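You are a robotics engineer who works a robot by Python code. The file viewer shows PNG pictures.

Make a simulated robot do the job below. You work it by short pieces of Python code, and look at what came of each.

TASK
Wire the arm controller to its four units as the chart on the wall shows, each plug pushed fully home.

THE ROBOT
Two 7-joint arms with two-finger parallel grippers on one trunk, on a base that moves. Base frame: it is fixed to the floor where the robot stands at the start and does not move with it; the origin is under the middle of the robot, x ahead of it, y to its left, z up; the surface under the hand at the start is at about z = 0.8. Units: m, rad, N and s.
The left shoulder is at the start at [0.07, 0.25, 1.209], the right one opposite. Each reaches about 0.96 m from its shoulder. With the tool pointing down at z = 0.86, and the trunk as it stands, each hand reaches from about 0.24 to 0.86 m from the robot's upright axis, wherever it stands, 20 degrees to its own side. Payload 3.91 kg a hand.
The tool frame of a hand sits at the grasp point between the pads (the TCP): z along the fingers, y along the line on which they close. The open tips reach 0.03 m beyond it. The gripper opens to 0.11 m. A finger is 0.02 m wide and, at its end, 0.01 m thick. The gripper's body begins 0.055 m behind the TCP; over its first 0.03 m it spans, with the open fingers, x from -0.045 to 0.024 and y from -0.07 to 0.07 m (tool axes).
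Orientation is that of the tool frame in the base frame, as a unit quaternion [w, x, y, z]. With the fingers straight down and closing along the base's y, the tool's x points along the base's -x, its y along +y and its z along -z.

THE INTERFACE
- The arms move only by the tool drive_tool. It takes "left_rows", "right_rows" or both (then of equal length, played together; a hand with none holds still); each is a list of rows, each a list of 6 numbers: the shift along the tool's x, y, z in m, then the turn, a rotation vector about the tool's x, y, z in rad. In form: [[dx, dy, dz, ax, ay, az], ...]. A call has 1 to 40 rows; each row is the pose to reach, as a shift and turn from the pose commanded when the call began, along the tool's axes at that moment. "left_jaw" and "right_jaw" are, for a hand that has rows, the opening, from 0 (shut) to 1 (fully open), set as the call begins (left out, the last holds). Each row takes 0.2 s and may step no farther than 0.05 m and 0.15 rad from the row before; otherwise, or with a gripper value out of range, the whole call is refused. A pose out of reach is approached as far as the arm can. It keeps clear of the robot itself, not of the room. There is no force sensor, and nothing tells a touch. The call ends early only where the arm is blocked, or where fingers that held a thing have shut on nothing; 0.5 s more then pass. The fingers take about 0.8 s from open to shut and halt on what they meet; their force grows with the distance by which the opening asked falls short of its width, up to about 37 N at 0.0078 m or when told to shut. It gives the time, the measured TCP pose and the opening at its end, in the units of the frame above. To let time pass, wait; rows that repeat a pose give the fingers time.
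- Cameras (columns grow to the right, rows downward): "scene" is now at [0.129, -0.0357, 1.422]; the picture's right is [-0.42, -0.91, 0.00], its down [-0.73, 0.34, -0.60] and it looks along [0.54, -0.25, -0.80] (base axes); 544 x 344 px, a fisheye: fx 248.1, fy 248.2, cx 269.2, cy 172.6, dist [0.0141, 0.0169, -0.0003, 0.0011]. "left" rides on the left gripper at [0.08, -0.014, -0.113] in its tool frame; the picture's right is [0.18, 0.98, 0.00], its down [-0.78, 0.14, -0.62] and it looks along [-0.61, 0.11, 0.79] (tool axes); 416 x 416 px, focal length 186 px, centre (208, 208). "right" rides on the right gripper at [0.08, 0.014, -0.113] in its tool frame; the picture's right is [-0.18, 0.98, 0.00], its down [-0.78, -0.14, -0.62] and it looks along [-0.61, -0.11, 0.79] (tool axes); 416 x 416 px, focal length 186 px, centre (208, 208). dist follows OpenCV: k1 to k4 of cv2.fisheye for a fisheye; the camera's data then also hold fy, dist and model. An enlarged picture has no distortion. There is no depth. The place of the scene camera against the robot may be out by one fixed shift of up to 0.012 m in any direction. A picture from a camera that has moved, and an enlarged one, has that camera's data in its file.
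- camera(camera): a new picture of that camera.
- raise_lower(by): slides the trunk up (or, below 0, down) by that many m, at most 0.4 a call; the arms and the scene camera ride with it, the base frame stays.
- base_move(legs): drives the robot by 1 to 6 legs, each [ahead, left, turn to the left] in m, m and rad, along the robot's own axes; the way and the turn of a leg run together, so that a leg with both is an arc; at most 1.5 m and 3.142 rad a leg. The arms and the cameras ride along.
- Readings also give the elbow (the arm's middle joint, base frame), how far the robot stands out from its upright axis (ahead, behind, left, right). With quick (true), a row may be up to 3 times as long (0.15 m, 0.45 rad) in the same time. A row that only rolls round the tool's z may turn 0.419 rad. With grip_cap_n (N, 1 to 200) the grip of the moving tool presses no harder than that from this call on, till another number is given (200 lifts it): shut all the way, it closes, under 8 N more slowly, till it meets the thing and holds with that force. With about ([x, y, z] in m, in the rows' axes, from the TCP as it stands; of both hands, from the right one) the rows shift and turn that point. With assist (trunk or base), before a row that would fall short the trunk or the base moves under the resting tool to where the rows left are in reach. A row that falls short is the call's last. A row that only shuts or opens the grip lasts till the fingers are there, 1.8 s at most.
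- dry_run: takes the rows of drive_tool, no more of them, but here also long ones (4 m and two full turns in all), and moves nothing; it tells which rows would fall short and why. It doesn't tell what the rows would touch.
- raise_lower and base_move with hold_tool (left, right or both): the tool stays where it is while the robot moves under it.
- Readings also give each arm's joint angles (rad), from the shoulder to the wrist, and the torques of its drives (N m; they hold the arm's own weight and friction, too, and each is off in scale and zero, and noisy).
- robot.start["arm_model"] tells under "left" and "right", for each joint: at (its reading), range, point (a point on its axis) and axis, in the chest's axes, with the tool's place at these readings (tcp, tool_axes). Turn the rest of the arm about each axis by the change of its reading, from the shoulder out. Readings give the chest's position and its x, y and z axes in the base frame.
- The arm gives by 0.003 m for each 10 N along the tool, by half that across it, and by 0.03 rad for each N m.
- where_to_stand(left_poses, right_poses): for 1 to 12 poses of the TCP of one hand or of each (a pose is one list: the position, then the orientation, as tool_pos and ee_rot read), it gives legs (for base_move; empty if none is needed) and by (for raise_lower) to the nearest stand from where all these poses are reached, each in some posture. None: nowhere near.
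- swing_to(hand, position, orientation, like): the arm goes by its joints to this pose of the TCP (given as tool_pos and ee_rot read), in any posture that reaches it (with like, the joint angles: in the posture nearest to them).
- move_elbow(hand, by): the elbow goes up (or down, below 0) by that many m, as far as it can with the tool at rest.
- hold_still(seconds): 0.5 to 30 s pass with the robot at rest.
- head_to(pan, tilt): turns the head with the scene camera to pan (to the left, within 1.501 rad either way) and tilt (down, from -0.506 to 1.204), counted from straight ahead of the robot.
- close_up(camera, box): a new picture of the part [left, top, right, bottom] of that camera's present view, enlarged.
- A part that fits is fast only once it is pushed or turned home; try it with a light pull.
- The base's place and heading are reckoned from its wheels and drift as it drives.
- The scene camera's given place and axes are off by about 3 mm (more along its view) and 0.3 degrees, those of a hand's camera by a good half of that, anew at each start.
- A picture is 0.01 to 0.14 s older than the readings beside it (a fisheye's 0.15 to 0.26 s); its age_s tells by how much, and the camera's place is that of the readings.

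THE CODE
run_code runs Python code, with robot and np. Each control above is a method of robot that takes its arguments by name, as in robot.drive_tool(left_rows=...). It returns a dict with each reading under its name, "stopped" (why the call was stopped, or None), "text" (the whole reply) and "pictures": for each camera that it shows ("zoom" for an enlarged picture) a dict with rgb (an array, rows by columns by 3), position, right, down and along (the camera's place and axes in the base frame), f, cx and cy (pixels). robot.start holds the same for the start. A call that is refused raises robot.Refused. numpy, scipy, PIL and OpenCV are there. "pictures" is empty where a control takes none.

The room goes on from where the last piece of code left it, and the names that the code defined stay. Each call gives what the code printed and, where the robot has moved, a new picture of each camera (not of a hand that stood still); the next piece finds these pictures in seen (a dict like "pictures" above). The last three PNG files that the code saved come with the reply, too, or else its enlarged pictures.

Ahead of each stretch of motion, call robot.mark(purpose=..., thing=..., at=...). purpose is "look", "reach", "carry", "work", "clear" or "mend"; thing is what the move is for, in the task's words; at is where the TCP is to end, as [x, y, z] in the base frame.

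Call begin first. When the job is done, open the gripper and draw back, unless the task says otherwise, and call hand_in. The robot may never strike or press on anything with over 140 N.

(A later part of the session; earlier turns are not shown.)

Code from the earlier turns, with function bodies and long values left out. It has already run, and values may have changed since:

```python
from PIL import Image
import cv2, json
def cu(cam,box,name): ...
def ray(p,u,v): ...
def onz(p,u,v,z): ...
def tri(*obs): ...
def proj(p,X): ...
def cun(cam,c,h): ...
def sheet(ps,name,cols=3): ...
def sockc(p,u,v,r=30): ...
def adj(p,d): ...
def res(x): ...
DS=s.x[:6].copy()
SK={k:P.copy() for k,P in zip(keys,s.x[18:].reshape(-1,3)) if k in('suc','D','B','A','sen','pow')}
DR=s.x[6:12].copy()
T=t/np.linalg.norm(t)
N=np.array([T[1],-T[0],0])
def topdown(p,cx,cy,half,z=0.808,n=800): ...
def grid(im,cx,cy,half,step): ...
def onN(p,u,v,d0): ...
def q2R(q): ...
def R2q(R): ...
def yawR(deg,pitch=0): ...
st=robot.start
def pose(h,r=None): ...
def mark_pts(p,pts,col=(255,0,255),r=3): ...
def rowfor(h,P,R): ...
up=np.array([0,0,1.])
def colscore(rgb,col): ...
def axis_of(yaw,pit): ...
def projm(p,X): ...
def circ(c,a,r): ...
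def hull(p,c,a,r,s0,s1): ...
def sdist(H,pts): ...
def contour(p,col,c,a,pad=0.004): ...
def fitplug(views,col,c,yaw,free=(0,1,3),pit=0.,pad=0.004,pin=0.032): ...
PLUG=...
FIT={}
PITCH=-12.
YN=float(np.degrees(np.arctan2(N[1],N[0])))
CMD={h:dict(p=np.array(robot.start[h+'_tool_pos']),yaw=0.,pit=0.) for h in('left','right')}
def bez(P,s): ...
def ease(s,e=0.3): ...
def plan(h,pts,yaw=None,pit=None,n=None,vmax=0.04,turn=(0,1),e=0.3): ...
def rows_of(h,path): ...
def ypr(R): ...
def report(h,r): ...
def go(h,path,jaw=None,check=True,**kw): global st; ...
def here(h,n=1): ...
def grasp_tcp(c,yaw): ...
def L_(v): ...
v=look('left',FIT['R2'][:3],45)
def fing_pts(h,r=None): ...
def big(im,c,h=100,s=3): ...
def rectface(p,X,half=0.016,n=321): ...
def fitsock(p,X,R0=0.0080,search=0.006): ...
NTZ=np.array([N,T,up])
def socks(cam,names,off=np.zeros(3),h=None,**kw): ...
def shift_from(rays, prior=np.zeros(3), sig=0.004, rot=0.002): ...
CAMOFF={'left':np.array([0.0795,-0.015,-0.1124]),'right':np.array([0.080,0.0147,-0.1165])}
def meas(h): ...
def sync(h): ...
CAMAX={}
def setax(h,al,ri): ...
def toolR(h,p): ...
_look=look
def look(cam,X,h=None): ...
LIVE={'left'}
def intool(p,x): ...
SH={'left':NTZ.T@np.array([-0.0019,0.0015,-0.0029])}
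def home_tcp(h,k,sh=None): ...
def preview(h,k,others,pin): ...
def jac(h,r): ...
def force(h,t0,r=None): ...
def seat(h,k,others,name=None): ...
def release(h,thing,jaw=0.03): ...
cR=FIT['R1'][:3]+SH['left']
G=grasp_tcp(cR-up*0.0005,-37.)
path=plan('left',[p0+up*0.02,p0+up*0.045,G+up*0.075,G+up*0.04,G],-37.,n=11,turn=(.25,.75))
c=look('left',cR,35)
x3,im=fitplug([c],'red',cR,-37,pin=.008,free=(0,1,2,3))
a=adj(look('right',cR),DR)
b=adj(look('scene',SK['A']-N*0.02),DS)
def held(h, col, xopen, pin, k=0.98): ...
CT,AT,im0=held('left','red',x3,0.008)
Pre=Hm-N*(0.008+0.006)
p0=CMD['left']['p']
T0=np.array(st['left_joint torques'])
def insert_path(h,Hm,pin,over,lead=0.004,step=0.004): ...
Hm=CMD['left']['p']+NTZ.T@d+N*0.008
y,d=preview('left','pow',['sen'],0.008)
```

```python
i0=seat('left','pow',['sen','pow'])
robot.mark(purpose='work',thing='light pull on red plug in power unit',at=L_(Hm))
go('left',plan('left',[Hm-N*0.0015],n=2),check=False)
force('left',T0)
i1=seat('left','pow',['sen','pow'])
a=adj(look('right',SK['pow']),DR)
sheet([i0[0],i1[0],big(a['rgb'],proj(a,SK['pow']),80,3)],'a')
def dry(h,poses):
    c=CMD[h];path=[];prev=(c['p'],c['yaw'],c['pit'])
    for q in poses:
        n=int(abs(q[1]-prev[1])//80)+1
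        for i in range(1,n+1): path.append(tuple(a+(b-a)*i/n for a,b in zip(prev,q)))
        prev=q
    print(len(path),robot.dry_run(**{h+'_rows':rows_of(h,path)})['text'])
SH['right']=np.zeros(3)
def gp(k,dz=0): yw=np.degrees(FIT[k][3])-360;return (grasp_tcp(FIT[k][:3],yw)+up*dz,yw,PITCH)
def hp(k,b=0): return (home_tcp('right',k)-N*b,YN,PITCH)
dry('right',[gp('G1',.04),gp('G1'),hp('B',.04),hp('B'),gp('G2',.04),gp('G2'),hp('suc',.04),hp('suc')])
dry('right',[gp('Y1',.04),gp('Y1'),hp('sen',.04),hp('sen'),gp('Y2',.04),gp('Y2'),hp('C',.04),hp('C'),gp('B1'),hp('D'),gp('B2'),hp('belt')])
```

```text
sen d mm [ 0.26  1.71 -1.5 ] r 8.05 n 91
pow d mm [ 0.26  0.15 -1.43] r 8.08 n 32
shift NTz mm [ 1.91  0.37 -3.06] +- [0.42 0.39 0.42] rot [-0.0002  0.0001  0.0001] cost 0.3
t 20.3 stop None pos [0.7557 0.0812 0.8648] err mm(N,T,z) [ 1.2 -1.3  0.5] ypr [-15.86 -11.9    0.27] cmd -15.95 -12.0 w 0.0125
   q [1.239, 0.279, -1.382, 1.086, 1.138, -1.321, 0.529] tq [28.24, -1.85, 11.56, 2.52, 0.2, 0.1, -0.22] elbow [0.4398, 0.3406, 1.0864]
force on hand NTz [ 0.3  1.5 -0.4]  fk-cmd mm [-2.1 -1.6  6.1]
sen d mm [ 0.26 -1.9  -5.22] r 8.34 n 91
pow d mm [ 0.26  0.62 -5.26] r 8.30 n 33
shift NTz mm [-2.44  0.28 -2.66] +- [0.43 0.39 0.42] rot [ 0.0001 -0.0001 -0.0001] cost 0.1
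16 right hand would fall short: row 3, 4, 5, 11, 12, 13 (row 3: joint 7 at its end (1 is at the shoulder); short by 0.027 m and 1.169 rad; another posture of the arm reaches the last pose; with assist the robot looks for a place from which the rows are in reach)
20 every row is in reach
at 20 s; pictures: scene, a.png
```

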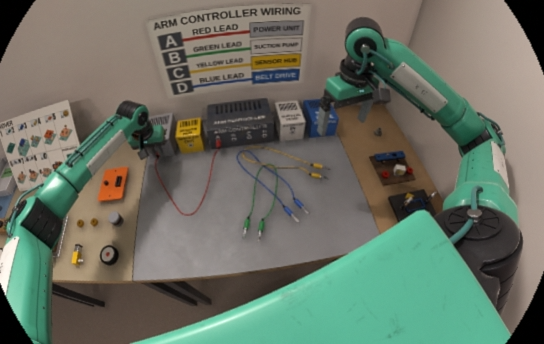

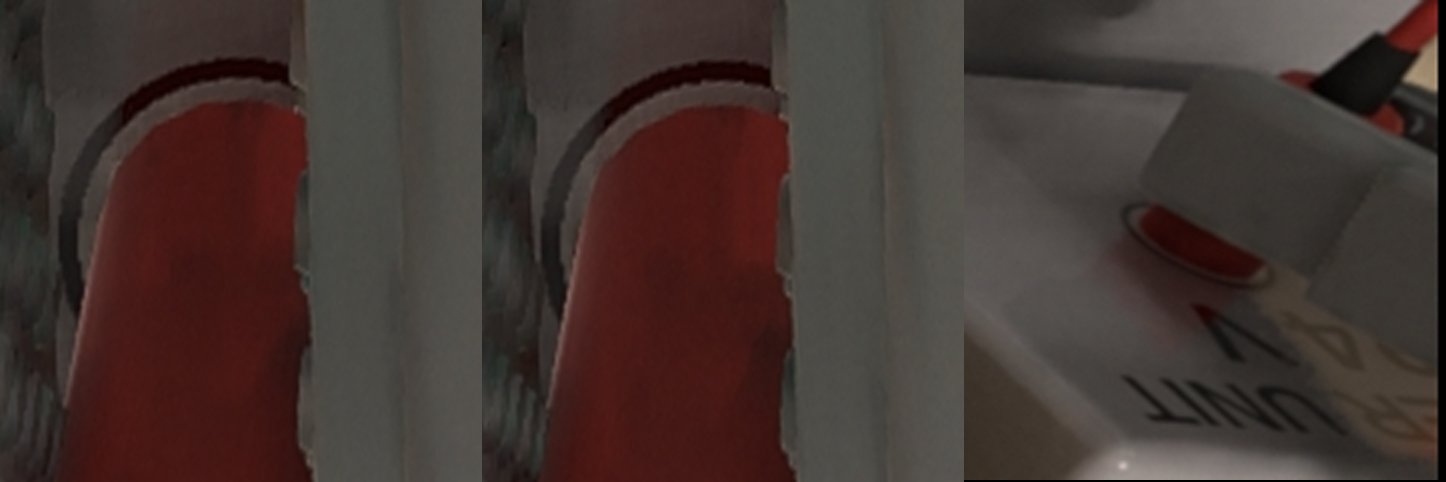

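```python
go('left',plan('left',[Hm-N*0.0024],n=1),check=False)
force('left',T0)
i1=seat('left','pow',['sen','pow']);sheet([i0[0],i1[0]],'a')
def rows_of(h,path):
    c=CMD[h];Ri=yawR(c['yaw'],c['pit']).inv();out=[];prev=np.zeros(3)
    for P,y,p in path:
        v=(Ri*yawR(y,p)).as_rotvec();n=np.linalg.norm(v)
        if n>1:
            v2=v*(n-2*np.pi)/n
            if np.linalg.norm(v2-prev)<np.linalg.norm(v-prev):v=v2
        prev=v;out.append(list(map(float,np.r_[Ri.apply(P-c['p']),v])))
    return out
dry('right',[gp('G1',.04),gp('G1'),hp('B',.04),hp('B'),gp('G2',.04),gp('G2')])
dry('right',[gp('G2',.04),gp('G2'),hp('suc',.04),hp('suc')])
print([l for l in st['text'].split('\n') if 'allow' in l])
```

```text
t 20.7 stop None pos [0.7556 0.0812 0.8647] err mm(N,T,z) [ 2.  -1.4  0.4] ypr [-15.73 -12.05   0.04] cmd -15.95 -12.0 w 0.0125
   q [1.237, 0.283, -1.382, 1.093, 1.134, -1.319, 0.534] tq [27.48, -1.78, 11.55, 3.38, 0.79, -0.79, -0.25] elbow [0.4406, 0.341, 1.0829]
force on hand NTz [ 6.1  1.7 -2.6]  fk-cmd mm [-2.1 -0.3  3.6]
sen d mm [ 0.26 -2.31 -5.87] r 8.38 n 91
pow d mm [ 0.26  0.82 -6.08] r 8.38 n 33
shift NTz mm [-3.13  0.37 -2.77] +- [0.43 0.39 0.42] rot [ 0.0004 -0.0002 -0.0003] cost 0.3
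12 every row is in reach
8 every row is in reach
["left joints allow a turn about the tool's z of: [3.491, -2.618]"]
at 21 s; pictures: scene, a.png
```

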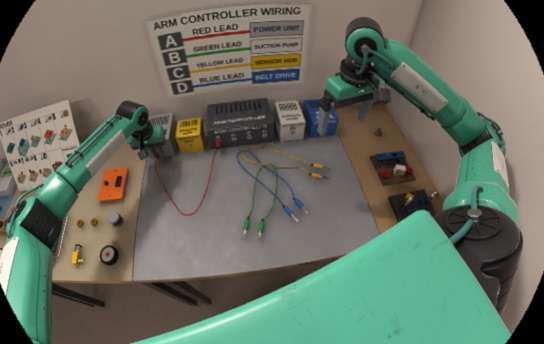

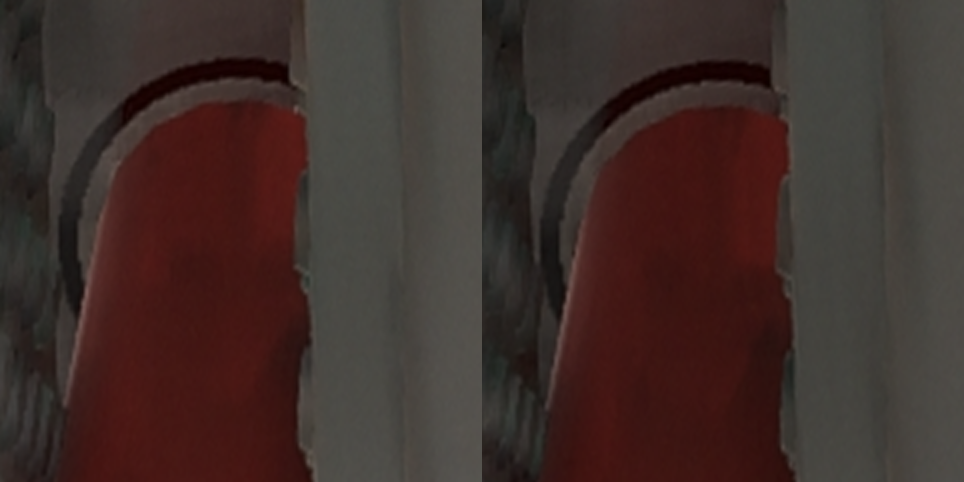

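```python
release('left','red plug in power unit')
i2=seat('left','pow',['sen','pow']);sheet([i0[0],i1[0],i2[0]],'a')
```

```text
t 21.6 stop None pos [0.7539 0.0819 0.8664] err mm(N,T,z) [ 0.2 -1.2  2.1] ypr [-15.73 -12.05   0.04] cmd -15.95 -12.0 w 0.0294
   q [1.237, 0.283, -1.382, 1.094, 1.134, -1.321, 0.536] tq [29.27, -1.34, 11.42, 1.37, -0.12, -0.18, -0.23] elbow [0.4382, 0.3449, 1.0857]
sen d mm [ 0.26 -0.92 -4.86] r 8.27 n 91
pow d mm [ 0.26  0.7  -5.09] r 8.25 n 61
shift NTz mm [-1.55  0.46 -3.28] +- [0.43 0.4  0.42] rot [ 0.0004 -0.0002 -0.0004] cost 0.2
at 22 s; pictures: scene, left, a.png
```

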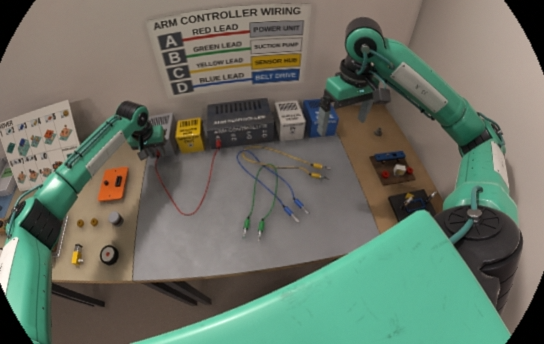

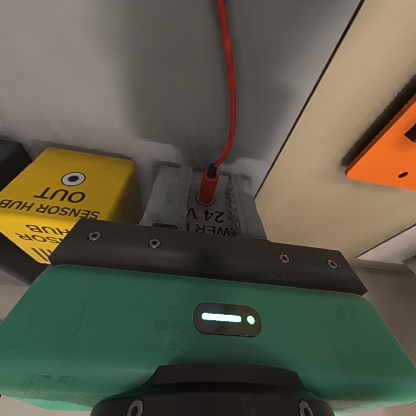

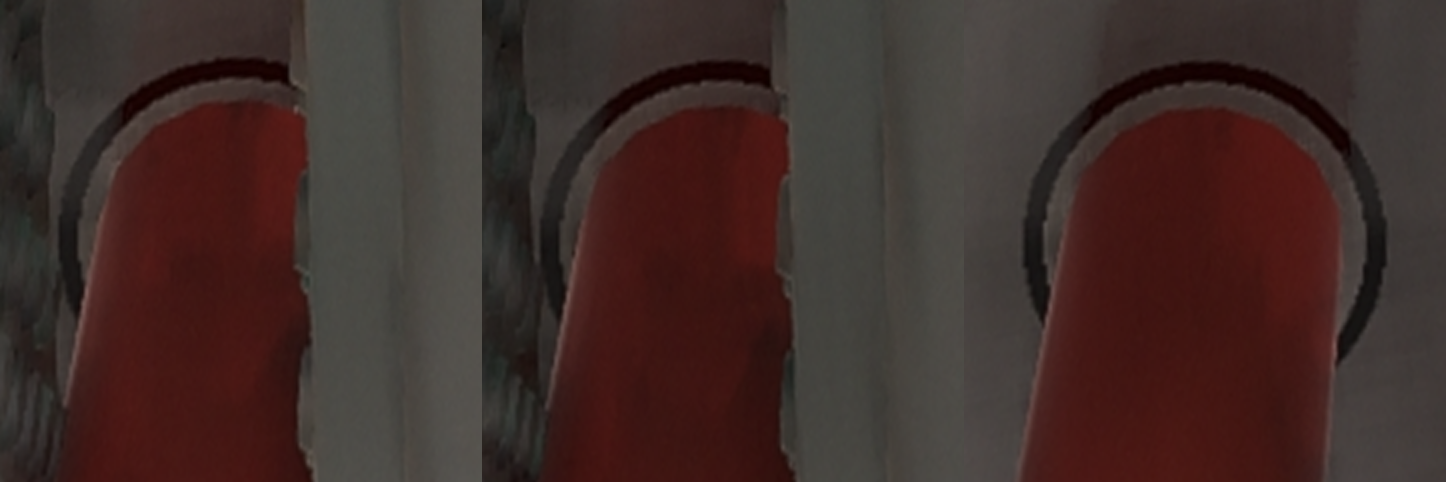

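```python
def simcam(h,P,yaw,pit):
    R=yawR(yaw,pit);a=R.apply(CAMAX[h]);return dict(position=P+R.apply(CAMOFF[h]),right=a[0],down=a[1],along=a[2],f=185.6,cx=208,cy=208)
for ntz,yw,pt in [((.60,.42,1.05),-55,-20),((.62,.42,1.03),-55,-25),((.62,.42,1.02),-60,-30),((.62,.42,1.05),-60,-25)]:
    P=NTZ.T@np.array(ntz);c=simcam('left',P,yw,pt)
    print(P,yw,pt,{k:tuple(proj(c,SK[k]-N*0.01).round().astype(int).tolist()) for k in('pow','sen','A','B','C','D','suc','belt')})
    dry('left',[(P,yw,pt)])
```

```text
[0.6923 0.239  1.05  ] -55 -20 {'pow': (187, 164), 'sen': (148, 180), 'A': (121, 191), 'B': (108, 195), 'C': (97, 200), 'D': (87, 204), 'suc': (69, 211), 'belt': (52, 218)}
1 every row is in reach
[0.7115 0.2335 1.03  ] -55 -25 {'pow': (181, 154), 'sen': (140, 170), 'A': (113, 180), 'B': (101, 185), 'C': (90, 189), 'D': (80, 193), 'suc': (63, 200), 'belt': (46, 206)}
1 every row is in reach
[0.7115 0.2335 1.02  ] -60 -30 {'pow': (189, 149), 'sen': (151, 166), 'A': (126, 177), 'B': (115, 181), 'C': (105, 186), 'D': (97, 189), 'suc': (83, 196), 'belt': (69, 202)}
1 every row is in reach
[0.7115 0.2335 1.05  ] -60 -25 {'pow': (190, 149), 'sen': (152, 167), 'A': (128, 179), 'B': (117, 185), 'C': (107, 190), 'D': (98, 194), 'suc': (84, 201), 'belt': (70, 208)}
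1 every row is in reach
at 22 s; pictures: scene
```

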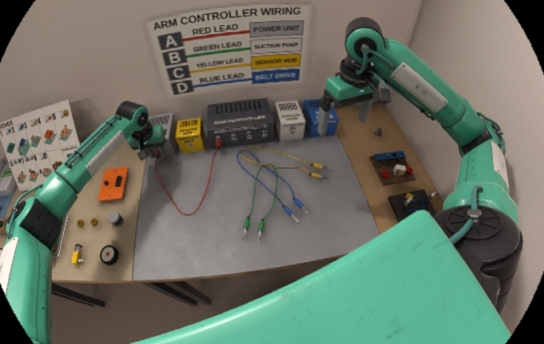

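```python
ps=adj(robot.start['pictures']['scene'],DS);pl=robot.start['pictures']['left']
print(tri((ps,68,99),(pl,268,172)),onz(ps,90,179,0.8),onz(ps,20,191,0.8))
```

```text
(array([0.6315, 0.1908, 1.2106]), [0.002, 0.002]) [0.8162 0.38   0.8   ] [0.928  0.7826 0.8   ]
at 22 s; pictures: none, as the robot has not moved
```

```python
Pk=NTZ.T@np.array([.615,.41,1.03])
robot.mark(purpose='clear',thing='red lead',at=L_(Pk))
p0=CMD['left']['p']
go('left',plan('left',[p0+up*0.05,p0+up*0.11-N*0.01,Pk],-55.,-25.,n=10,turn=(.25,1)))
G,yw,_=gp('G1');G=G-up*0.002
robot.mark(purpose='reach',thing='green lead, first plug',at=L_(G))
Hh=G+up*0.035
go('right',plan('right',[np.array([0.45,-0.22,1.04]),Hh+up*0.08,Hh],yw,PITCH,turn=(0,.97)),jaw=0.03)
P,R=pose('right');c=_look('right',FIT['G1'][:3],45)
print(R.inv().apply(c['position']-P),R.inv().apply(c['along']),R.inv().apply(c['right']))
P,R=pose('right',robot.start);c_=robot.start['pictures']['right'];print(R.inv().apply(c_['position']-P),R.inv().apply(c_['along']),R.inv().apply(c_['right']))
Image.fromarray(c['rgb']).save('a.png')
```

```text
t 24.6 stop None pos [0.704  0.2238 1.0302] err mm(N,T,z) [ 0.4 -1.4  0.2] ypr [-54.76 -25.1   -0.01] cmd -55.0 -25.0 w 0.0294
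   q [1.319, 0.764, -1.201, 1.527, 1.482, -1.326, -0.246] tq [24.92, 1.51, 12.09, 0.71, 0.01, 0.19, -0.17] elbow [0.3634, 0.5137, 1.1428]
t 31.7 stop None pos [ 0.4228 -0.1064  0.8691] err mm(N,T,z) [-1.5  1.9  1.8] ypr [146.35 -11.91  -0.12] cmd -213.58 -12.0 w 0.0305
   q [1.093, 0.686, -1.457, 2.075, -1.798, 1.497, 1.948] tq [17.31, 3.16, 8.06, 3.67, 0.15, -0.06, 0.08] elbow [0.3561, -0.4883, 1.0635]
[ 0.0793  0.0151 -0.1157] [-0.6058 -0.1107  0.788 ] [-0.1792  0.9838  0.0004]
[ 0.0802  0.0147 -0.1163] [-0.6056 -0.1105  0.7882] [-0.1793  0.9838  0.0002]
at 32 s; pictures: scene, right, left, a.png
```

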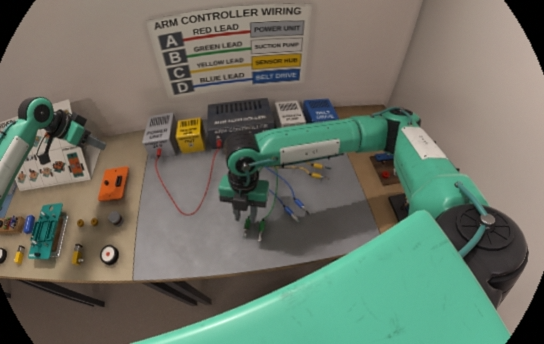

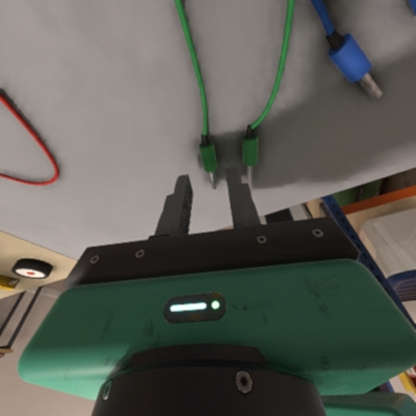

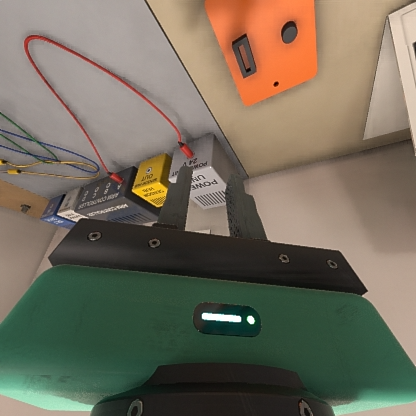

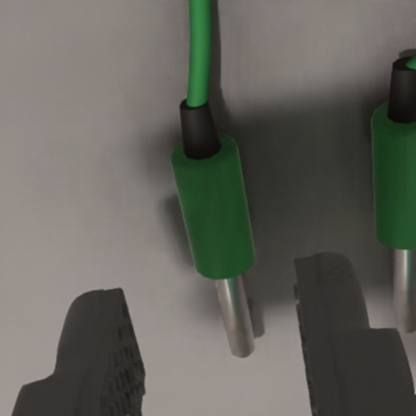

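```python
setax('right',[-0.6057,-0.1106,0.7881],[-0.1793,0.9838,0.0003])
def tray(h,u,v,f=185.6,cx=208,cy=208): d=np.array([(u-cx)/f,(v-cy)/f,1])@CAMAX[h];return d/d[2]
for h,uvs,off in[('left',[(141.85,158.6),(275.7,181.9)],CAMOFF['left']),('right',[(144.7,181.7),(274.5,159.9)],np.array([.0798,.0149,-.116]))]:
    print(h,[off+tray(h,*q)*(0.027-off[2]) for q in uvs])
off=np.array([.0798,.0149,-.116])
print([off+tray('right',u,v_,c['f'],c['cx'],c['cy'])*(0.027-off[2]) for u,v_ in[(121,288),(295,258)]])
print([CAMOFF['left']+tray('left',u,v_,v['f'],v['cx'],v['cy'])*(0.027+.1122) for u,v_ in[(139,227),(317,258)]])
CAMOFF['right']=off;LIVE.add('right')
XS={}
for k in('G1','G2','B1'):
    cc=look('right',FIT[k][:3],40);XS[k],im=fitplug([cc],PLUG[k][0],FIT[k][:3]-up*.003,np.degrees(FIT[k][3]),free=(0,1,2,3),pad=.006);intool(cc,XS[k])
shift_from([(cc['position'],XS[k][:3],FIT[k][:3]) for k in XS]);print(FIT['G1'][:3])
```

```text
left [array([ 0.0123, -0.0566,  0.027 ]), array([0.0111, 0.0555, 0.027 ])]
right [array([ 0.0088, -0.0547,  0.027 ]), array([0.009 , 0.0569, 0.027 ])]
[array([ 0.0089, -0.0153,  0.027 ]), array([0.0092, 0.0171, 0.027 ])]
[array([ 0.0121, -0.0167,  0.027 ]), array([0.0118, 0.0155, 0.027 ])]
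green c [ 0.4161 -0.1056  0.8029] yaw 146.0 pit 0.0 r 0.0070 L 0.0276 med 0.09
   plug in tool mm [ 5.38  1.84 64.61] axis [-0.9784 -0.0064  0.2064]
green c [ 0.3933 -0.1405  0.8037] yaw 146.1 pit 0.0 r 0.0070 L 0.0276 med 0.08
   plug in tool mm [ 5.59 43.52 63.66] axis [-0.9784 -0.0048  0.2064]
blue c [ 0.4051 -0.2311  0.8051] yaw 193.5 pit 0.0 r 0.0070 L 0.0276 med 0.06
   plug in tool mm [ 64.05 112.41  49.8 ] axis [-0.6649  0.734   0.1387]
shift NTz mm [ 0.96 -2.6  -0.85] +- [0.39 0.41 0.4 ] rot [0.0021 0.0001 0.0032] cost 4.7
[ 0.418  -0.1048  0.8087]
at 32 s; pictures: 294_zoom.png, 296_zoom.png, 298_zoom.png
```

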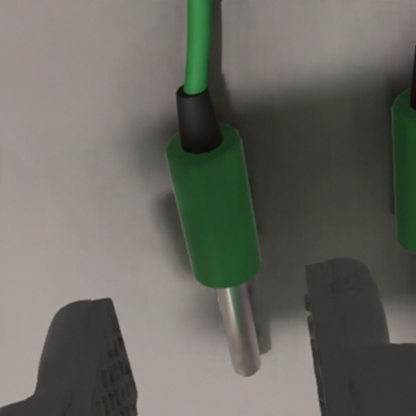

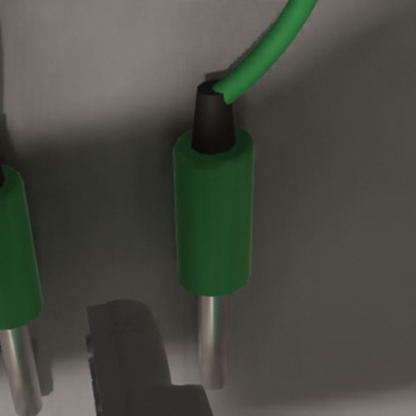

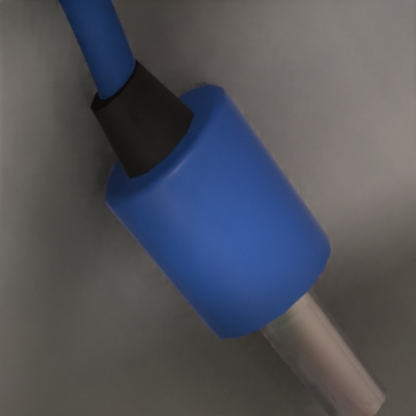

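```python
CAMOFF['right']=np.array([.0818,.0139,-.116])
def grasp_tcp(c,yaw): return np.array(c)-yawR(yaw,PITCH).apply([-0.0012,0,0.025])
cc=look('right',FIT['G1'][:3],40);x,im=fitplug([cc],'green',np.r_[FIT['G1'][:2],0.8075],146,pad=.006)
G=grasp_tcp(x[:3],np.degrees(x[3])-360)
go('right',plan('right',[G],np.degrees(x[3])-360,n=5))
c=look('right',x[:3],35)
x3,im=fitplug([c],'green',x[:3],146,pin=.031,free=(0,1,2,3));intool(c,x3)
b=adj(look('scene',x[:3]),DS)
sheet(im+[big(b['rgb'],proj(b,x[:3]),s=3)],'a')
```

```text
green c [ 0.4212 -0.1083  0.8075] yaw 145.4 pit 0.0 r 0.0070 L 0.0276 med 0.27
t 33.0 stop None pos [ 0.4257 -0.1105  0.8351] err mm(N,T,z) [-1.1  1.2  3.4] ypr [145.35 -12.13   0.06] cmd -214.61 -12.0 w 0.0305
   q [1.042, 0.688, -1.482, 2.025, -1.85, 1.45, 1.918] tq [16.76, 3.5, 7.71, 4.11, 0.08, -0.14, 0.06] elbow [0.3506, -0.4864, 1.0503]
green c [ 0.4165 -0.1033  0.8015] yaw 146.3 pit 0.0 r 0.0070 L 0.0276 med 0.13
   plug in tool mm [-6.51 -1.45 32.25] axis [-0.9778  0.0159  0.2089]
at 33 s; pictures: scene, right, a.png
```

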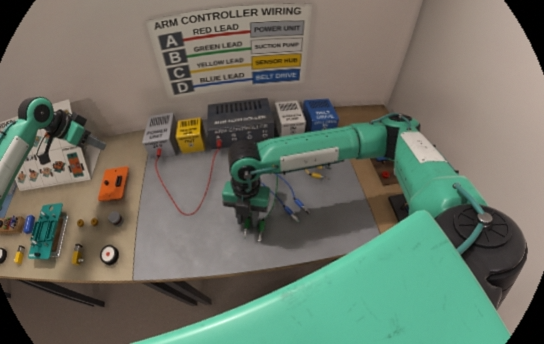

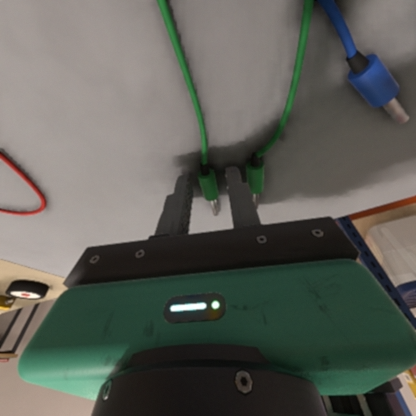

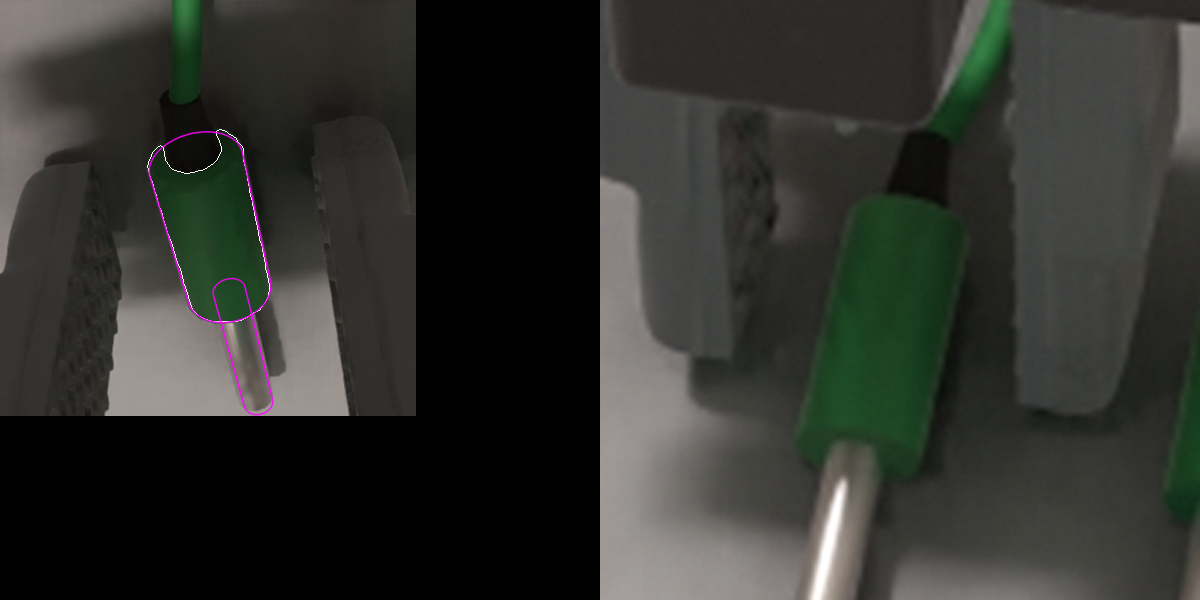

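```python
rays=[]
for k in('G1','B1'):
    cc=look('right',FIT[k][:3],40);xx,im=fitplug([cc],PLUG[k][0],FIT[k][:3]-up*.005,np.degrees(FIT[k][3]),free=(0,1,2,3),pad=.006);rays.append((cc['position'],xx[:3],FIT[k][:3]))
sh=shift_from(rays)[:3];print(cc['R'].inv().apply(FIT['G1'][:3]+sh-cc['tcp']))
u0,v0=proj(b,x[:3]).astype(int)-100
for (u,v_),ty in[((128,358),1),((422,405),-1)]:
    o_,d_=ray(b,u0+(u-1)/3,v0+(v_-1)/3)
    for z in(0.806,0.808,0.810):
        Q=o_+d_*(z-o_[2])/d_[2];print(z,np.round(cc['R'].inv().apply(Q-FIT['G1'][:3])*1000,1))
for (u,v_) in[(88,163),(122,268)]:
    print([np.round((CAMOFF['right']+tray('right',u,v_,c['f'],c['cx'],c['cy'])*(z+.116))*1000,1) for z in(.027,.03)])
```

```text
green c [ 0.4171 -0.1039  0.8022] yaw 146.2 pit 0.0 r 0.0070 L 0.0276 med 0.16
blue c [ 0.4065 -0.23    0.8044] yaw 193.5 pit 0.0 r 0.0070 L 0.0276 med 0.07
shift NTz mm [ 2.1  -1.16 -1.77] +- [0.34 0.38 0.34] rot [ 0.0025 -0.0001  0.0032] cost 4.5
[-0.0033 -0.0006  0.0261]
0.806 [ -3.6 -17.    3.4]
0.808 [ -4.9 -16.6   1.7]
0.81 [ -6.1 -16.2  -0.1]
0.806 [-3.7 16.3  3.5]
0.808 [-4.9 16.6  1.8]
0.81 [-6.2 16.9 -0. ]
[array([ 10.9, -16.6,  27. ]), array([  9.4, -17.3,  30. ])]
[array([ -7.5, -15.9,  27. ]), array([ -9.4, -16.5,  30. ])]
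at 33 s; pictures: 309_zoom.png, 311_zoom.png
```

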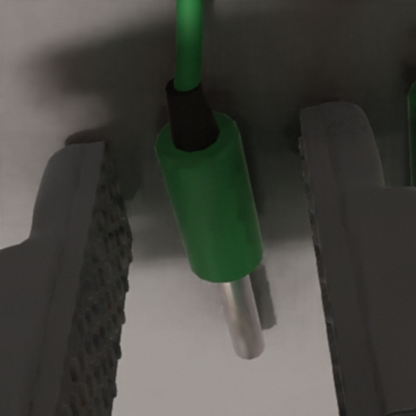

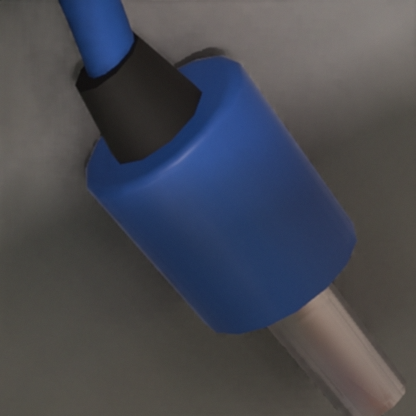

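```python
a_=axis_of(np.radians(146.2),0)
go('right',plan('right',[CMD['right']['p']-up*0.0013+a_*0.0008],146.2-360,n=1),check=False)
rays=[]
for k in('B1','G1'):
    cc=look('right',FIT[k][:3],40);xx,im=fitplug([cc],PLUG[k][0],FIT[k][:3]-up*.005,np.degrees(FIT[k][3]),free=(0,1,2,3),pad=.006);rays.append((cc['position'],xx[:3],FIT[k][:3]))
intool(cc,xx)
sh=shift_from(rays)[:3];ct_res=cc['R'].inv().apply(FIT['G1'][:3]+sh-cc['tcp']);print(ct_res)
kk=np.linalg.norm(FIT['G1'][:3]+sh+up*0.0005-cc['position'])/np.linalg.norm(xx[:3]-cc['position']);print(kk)
go('right',here('right'),jaw=0,check=False)
CT,AT,im0=held('right','green',xx,0.031,kk)
c=look('right',xx[:3]+a_*0.015,35);b=adj(look('scene',x[:3]),DS)
sheet([im0,c,big(b['rgb'],proj(b,x[:3]),s=2)],'a')
```

```text
t 33.5 stop None pos [ 0.4261 -0.1101  0.8324] err mm(N,T,z) [-0.1  1.4  2. ] ypr [146.21 -12.06   0.19] cmd -213.8 -12.0 w 0.0305
   q [1.042, 0.682, -1.485, 2.021, -1.85, 1.452, 1.904] tq [16.76, 3.11, 7.66, 3.9, 0.08, -0.08, 0.06] elbow [0.352, -0.4867, 1.0476]
blue c [ 0.4066 -0.2308  0.8049] yaw 193.5 pit 0.0 r 0.0070 L 0.0276 med 0.08
green c [ 0.4172 -0.1046  0.8026] yaw 146.3 pit 0.0 r 0.0070 L 0.0276 med 0.15
   plug in tool mm [-4.88 -1.01 29.45] axis [-0.9779 -0.0017  0.2092]
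shift NTz mm [ 2.53 -1.84 -1.29] +- [0.33 0.38 0.34] rot [ 0.0025 -0.0002  0.0031] cost 4.5
[-0.0023 -0.0003  0.024 ]
0.9623854154364923
t 34.1 stop None pos [ 0.4249 -0.1092  0.8315] err mm(N,T,z) [-1.5  1.9  1.1] ypr [146.2  -12.27   0.25] cmd -213.8 -12.0 w 0.0124
   q [1.042, 0.681, -1.485, 2.019, -1.85, 1.454, 1.904] tq [17.48, 3.02, 7.92, 4.0, 0.07, -0.09, 0.13] elbow [0.3489, -0.4855, 1.0496]
green c [ 0.4173 -0.1053  0.8026] yaw 146.3 pit 0.0 r 0.0070 L 0.0276 med 0.59
   plug in tool mm [-1.17 -0.01 23.89] axis [-0.9776 -0.0009  0.2104]
at 34 s; pictures: scene, right, a.png
```

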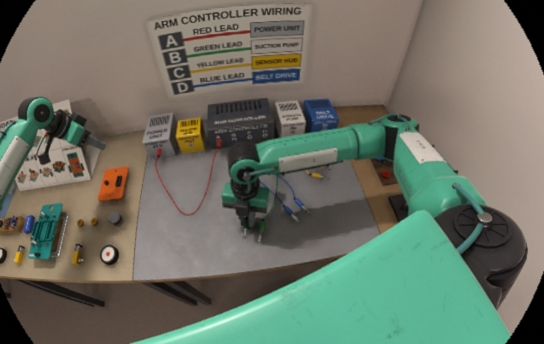

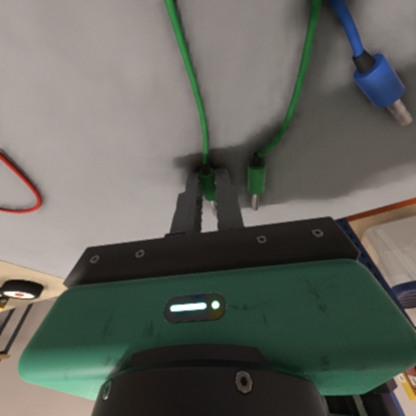

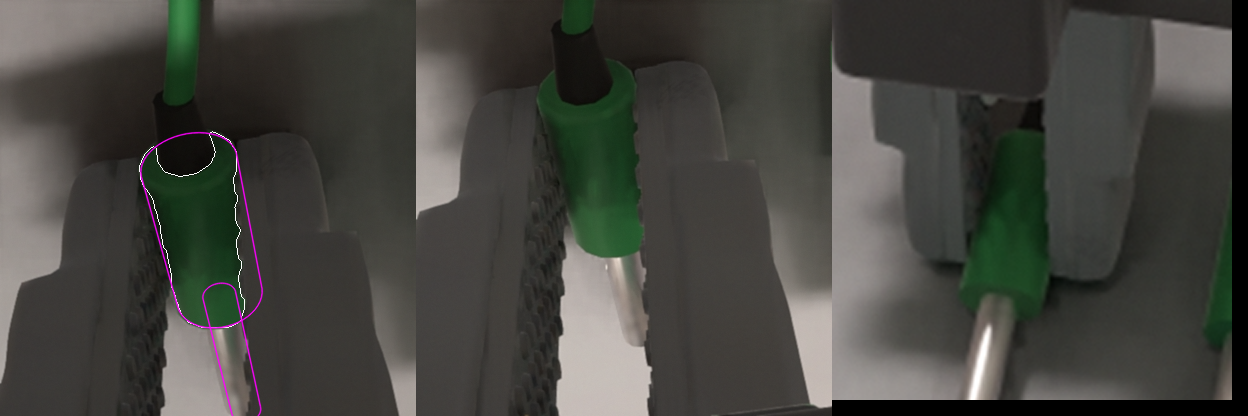

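```python
def plan(h,pts,yaw=None,pit=None,n=None,vmax=0.04,turn=(0,1),e=0.3):
    c=CMD[h];yaw=c['yaw'] if yaw is None else yaw;pit=c['pit'] if pit is None else pit
    ss=np.linspace(0,1,200);B=np.array([bez([c['p']]+list(pts),s_) for s_ in ss]);L=np.r_[0,np.cumsum(np.linalg.norm(np.diff(B,axis=0),axis=1))]+ss*1e-9
    te=0.15 if abs(yaw-c['yaw'])<90 else 0.09
    for m in range(n or 2,41):
        out=[]
        for i in range(1,m+1):
            l=ease(i/m,e)*L[-1];w=ease((i/m-turn[0])/(turn[1]-turn[0]),te)
            out.append((np.array([np.interp(l,L,B[:,j]) for j in range(3)]),c['yaw']+(yaw-c['yaw'])*w,c['pit']+(pit-c['pit'])*w))
        seq=[(c['p'],c['yaw'],c['pit'])]+out
        if all(np.linalg.norm(a[0]-b[0])<=vmax and (yawR(*a[1:]).inv()*yawR(*b[1:])).magnitude()<0.148 for a,b in zip(seq,seq[1:])): return out
    raise Exception('too long')
def show(path,k=2): print(np.array([np.r_[q[0],q[0]@N,q[0]@T,q[1]] for q in path[k-1::k]]).round(3))
REF=look('right',CMD['right']['p']+yawR(CMD['right']['yaw'],PITCH).apply(CT+AT*0.02),35)
SH['right']=NTZ.T@np.array([0.0005,-0.001,-0.002]);PIN=0.031
Hm=home_tcp('right','B');Pre=Hm-N*(PIN+0.007)
robot.mark(purpose='carry',thing='green lead plug to controller socket B',at=L_(Pre))
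p0=CMD['right']['p']
path=plan('right',[p0+up*0.11,np.array([.52,-.13,1.0]),np.array([.63,-.15,1.05]),Pre-N*0.04+up*0.005,Pre],YN,turn=(.02,.82),e=0.17)
show(path)
go('right',path)
T0=np.array(st['right_joint torques'])
y,d=preview('right','B',['sen','C','D'],PIN)
a=look('left',SK['B']-N*0.025);Image.fromarray(big(a['rgb'],proj(a,SK['B']-N*0.025),100,4)).save('c.png')
```

```text
[[   0.426   -0.111    0.835    0.44     0.01  -210.688]
 [   0.427   -0.112    0.85     0.441    0.01  -196.077]
 [   0.432   -0.113    0.873    0.446    0.01  -179.606]
 [   0.442   -0.115    0.899    0.457    0.011 -163.135]
 [   0.457   -0.118    0.922    0.471    0.013 -146.664]
 [   0.475   -0.121    0.942    0.49     0.014 -130.193]
 [   0.496   -0.125    0.958    0.511    0.016 -113.722]
 [   0.52    -0.13     0.971    0.536    0.018  -97.251]
 [   0.546   -0.135    0.976    0.562    0.02   -80.78 ]
 [   0.572   -0.141    0.972    0.589    0.022  -64.309]
 [   0.594   -0.146    0.958    0.612    0.023  -47.837]
 [   0.61    -0.15     0.936    0.628    0.023  -31.366]
 [   0.622   -0.154    0.912    0.64     0.023  -17.897]
 [   0.632   -0.157    0.887    0.651    0.022  -15.949]
 [   0.641   -0.16     0.87     0.66     0.022  -15.949]
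 [   0.649   -0.163    0.865    0.668    0.022  -15.949]]
t 41.0 stop None pos [ 0.6485 -0.1613  0.8648] err mm(N,T,z) [-1.7  1.4  0.4] ypr [-15.7  -11.85  -0.22] cmd -15.95 -12.0 w 0.0124
   q [1.382, 0.579, -1.7, 1.597, -1.951, 1.299, -1.768] tq [22.5, 1.69, 9.0, 1.17, -0.36, -0.19, 0.14] elbow [0.4092, -0.452, 1.1447]
sen d mm [ 0.5  -1.17 -1.81] r 8.23 n 91
C d mm [ 0.5  -0.47 -1.51] r 8.18 n 42
D d mm [ 0.5  -0.43 -1.49] r 8.17 n 91
B d mm [ 0.5  -0.9  -1.71] r 8.24 n 39
shift NTz mm [ 1.04 -0.88 -2.04] +- [0.33 0.43 0.37] rot [ 0.0005 -0.0001 -0.0006] cost 0.5
socket - tip (N,T,z) mm [ 7.58 -0.    0.16] axis NTz [ 1.      0.0042 -0.0043]
at 41 s; pictures: scene, right, a.png, b.png, c.png
```

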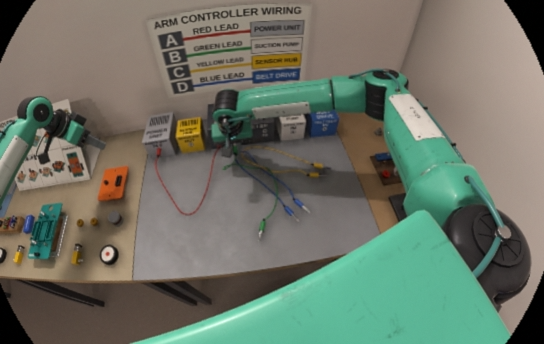

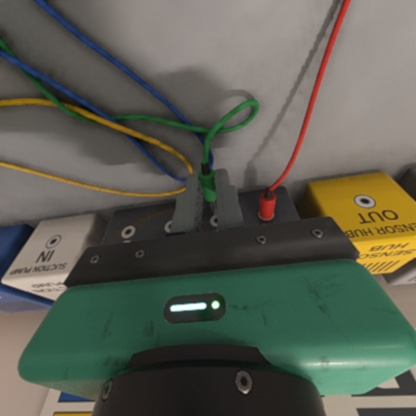

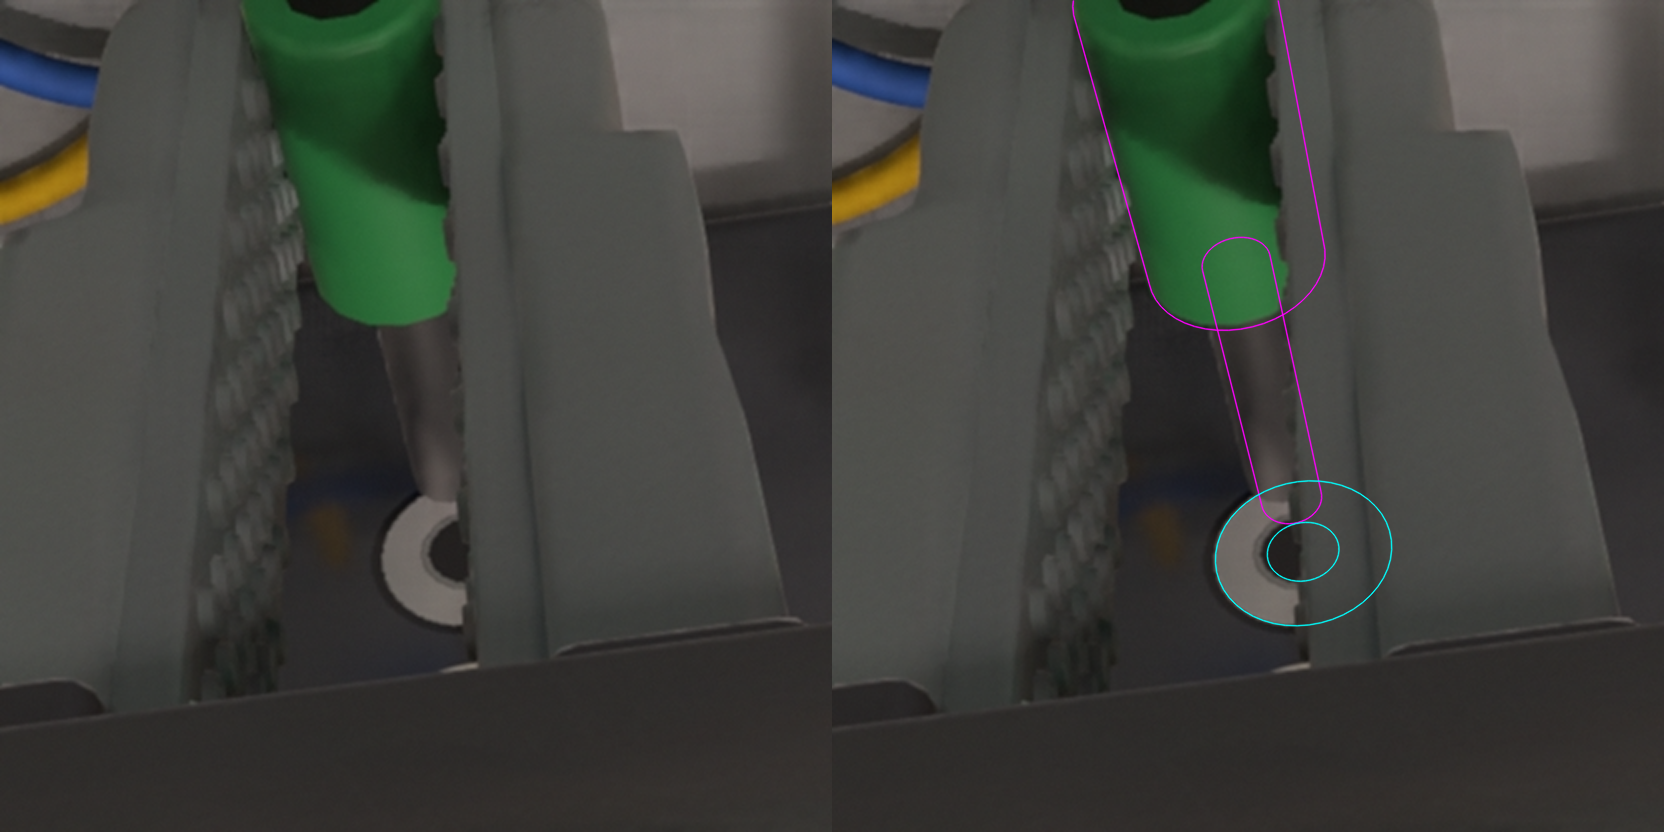

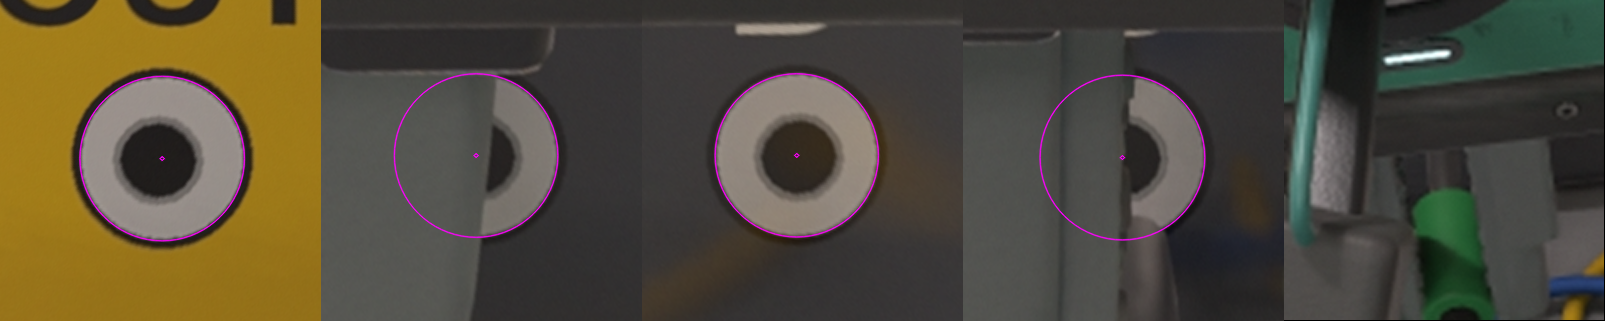

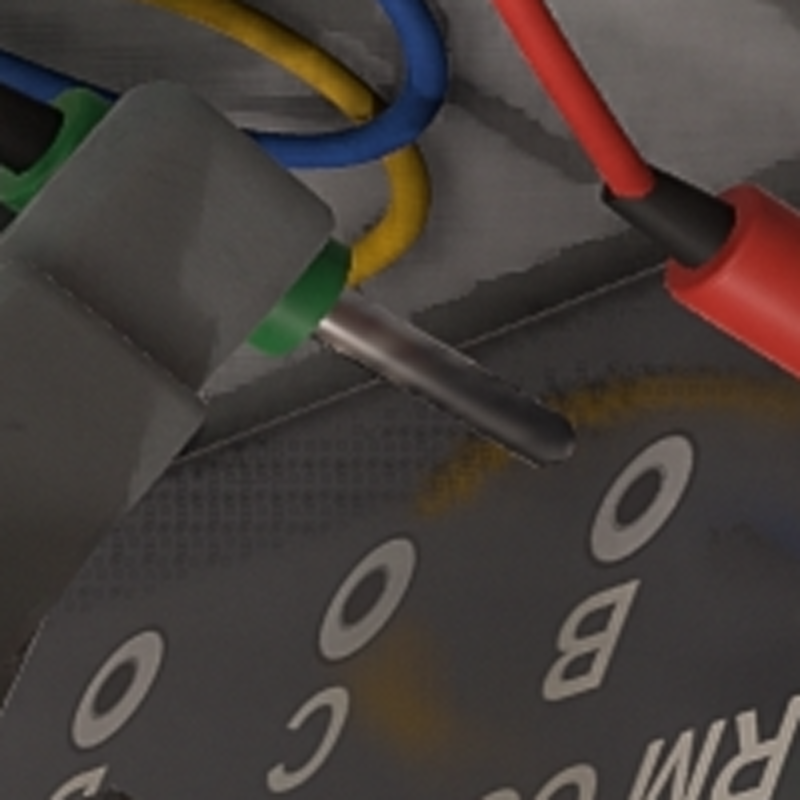

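```python
def side(k,dT=0.,cam='left',name='c',X=None):
    p=look(cam,SK[k]-N*0.02)
    if X is None:
        X,r,n,_=fitsock(p,SK[k]+SIDE_OFF,R0=0.0081,search=0.005);print('side sock',np.round(NTZ@(X-SK[k])*1000,2),n)
    gn=np.linspace(-0.065,0.015,961);gz=np.linspace(0.015,-0.015,361);Z,A=np.meshgrid(gz,gn,indexing='ij')
    uv=projm(p,X+dT*T+A[...,None]*N+Z[...,None]*up)
    im=cv2.remap(p['rgb'],uv[...,0].astype('f'),uv[...,1].astype('f'),cv2.INTER_CUBIC)
    im=(255*(im/255.)**0.7).astype(np.uint8);im2=im.copy()
    for z in(-3,3): cv2.line(im2,(0,180+z*12),(960,180+z*12),(0,255,255),1)
    for a in(0,-10,-20,-30,-40): cv2.line(im2,(780+a*12,0),(780+a*12,360),(255,0,255),1)
    sheet([im,im2],name,1);return X
SIDE_OFF=NTZ.T@np.array([-0.001,0.001,-0.002])
XB=side('B',-0.0003)
```

```text
side sock [-1.    5.38 -1.4 ] 88
at 41 s; pictures: c.png
```

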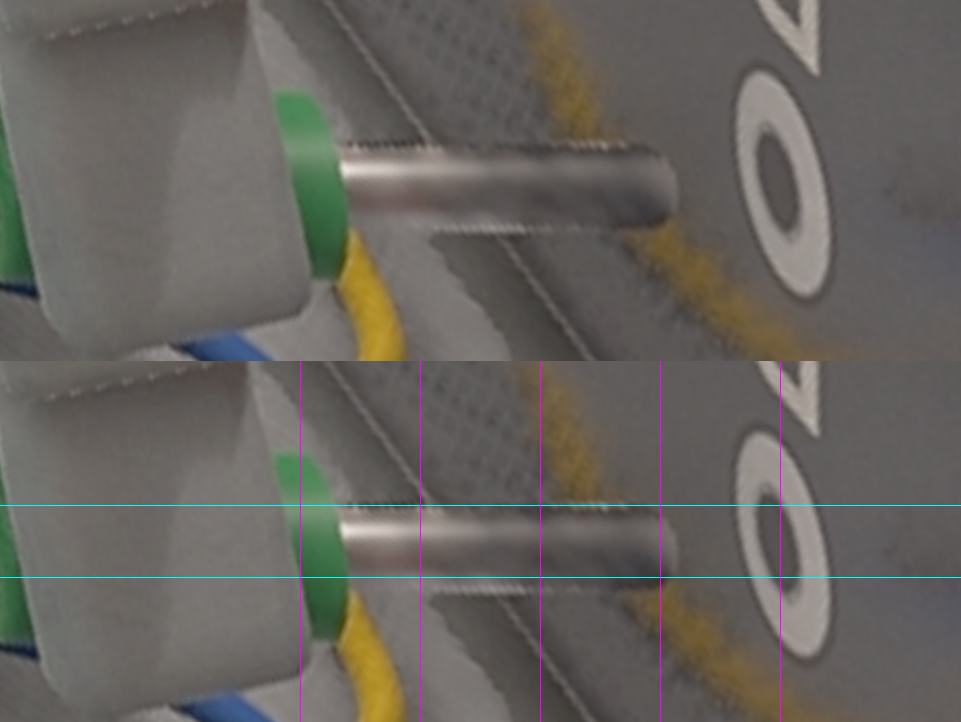

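```python
PIN=0.030
SH['right']=y;Hm=CMD['right']['p']+NTZ.T@np.array([0.0385,0.0003,0.0003])
robot.mark(purpose='work',thing='push green plug home in socket B',at=L_(Hm))
go('right',insert_path('right',Hm,PIN,-0.012,lead=0.005,step=0.005))
force('right',T0)
side('B',X=XB)
o,ims=socks('right',['sen','D'],SH['right'],R0=0.0081);shift_from([(o[j][0],o[j][1],SK[j]) for j in o],SH['right']);
```

```text
t 42.8 stop None pos [ 0.6717 -0.1688  0.8655] err mm(N,T,z) [-3.9  0.2  0.8] ypr [-15.8  -11.64  -0.36] cmd -15.95 -12.0 w 0.0124
   q [1.386, 0.557, -1.689, 1.504, -1.922, 1.288, -1.838] tq [25.52, 0.81, 9.86, 0.48, -0.91, -0.46, 0.09] elbow [0.4111, -0.4436, 1.1397]
force on hand NTz [-2.3 -0.7 -2.2]  fk-cmd mm [-4.2  0.6  5.5]
sen d mm [ 1.04 -1.59 -1.84] r 8.20 n 91
D d mm [ 1.04  0.03 -1.59] r 8.11 n 91
shift NTz mm [ 1.92 -0.78 -2.5 ] +- [0.33 0.56 0.34] rot [ 0.0004 -0.0001 -0.0004] cost 0.1
at 43 s; pictures: scene, right, c.png
```

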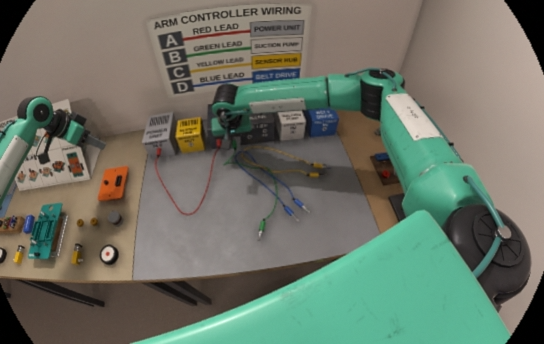

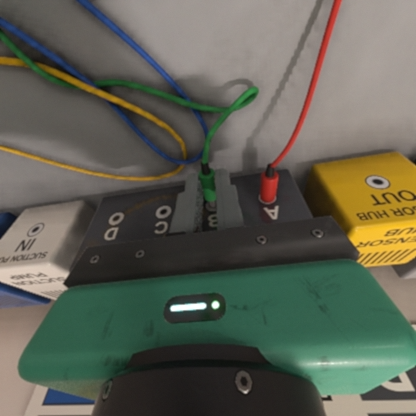

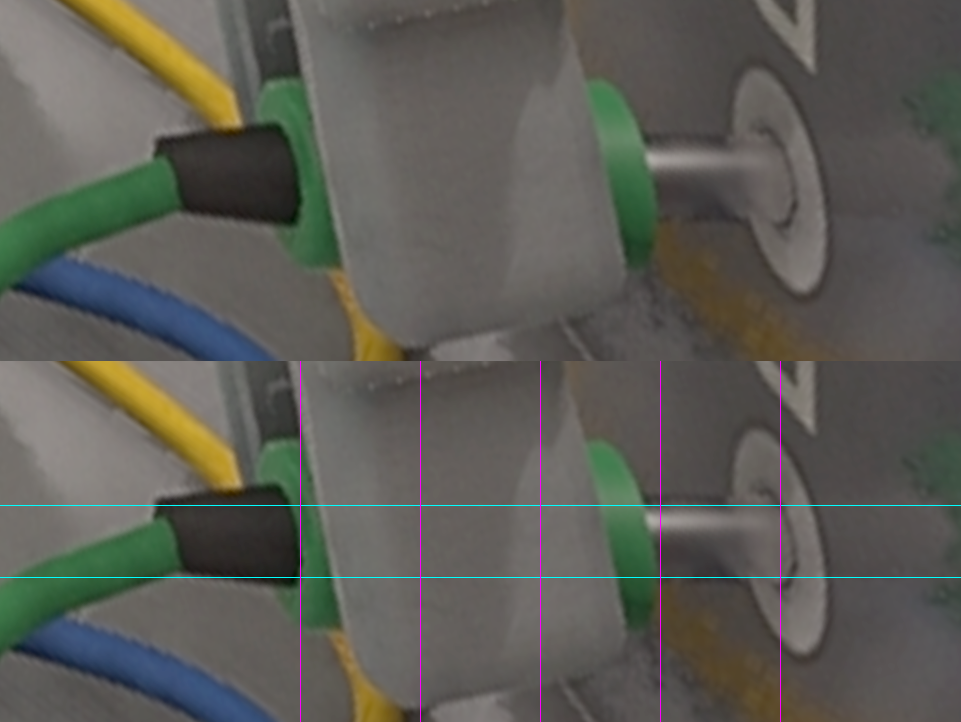

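```python
Hm=Hm-up*0.0004
go('right',plan('right',[Hm+N*0.0033],n=5),check=False)
force('right',T0)
side('B',X=XB)
i0=seat('right','B',['sen','D','C']);sheet(i0,'a')
```

```text
t 43.9 stop None pos [ 0.6851 -0.1723  0.866 ] err mm(N,T,z) [-5.3  0.5  1.7] ypr [-16.03 -11.41  -0.37] cmd -15.95 -12.0 w 0.0124
   q [1.386, 0.541, -1.686, 1.454, -1.908, 1.285, -1.876] tq [26.49, 1.59, 10.52, -1.98, -1.86, -1.34, 0.08] elbow [0.4135, -0.4386, 1.1405]
force on hand NTz [-9.3 -2.8  0.5]  fk-cmd mm [-8.9  1.7  5.2]
sen d mm [ 2.04 -4.46  0.19] r 8.02 n 91
D d mm [2.04 2.37 0.45] r 7.94 n 91
C d mm [2.04 1.01 0.54] r 7.94 n 91
shift NTz mm [ 5.43 -0.85 -2.96] +- [0.31 0.46 0.31] rot [ 0.0006 -0.0001 -0.0004] cost 0.8
at 44 s; pictures: scene, right, c.png, a.png
```

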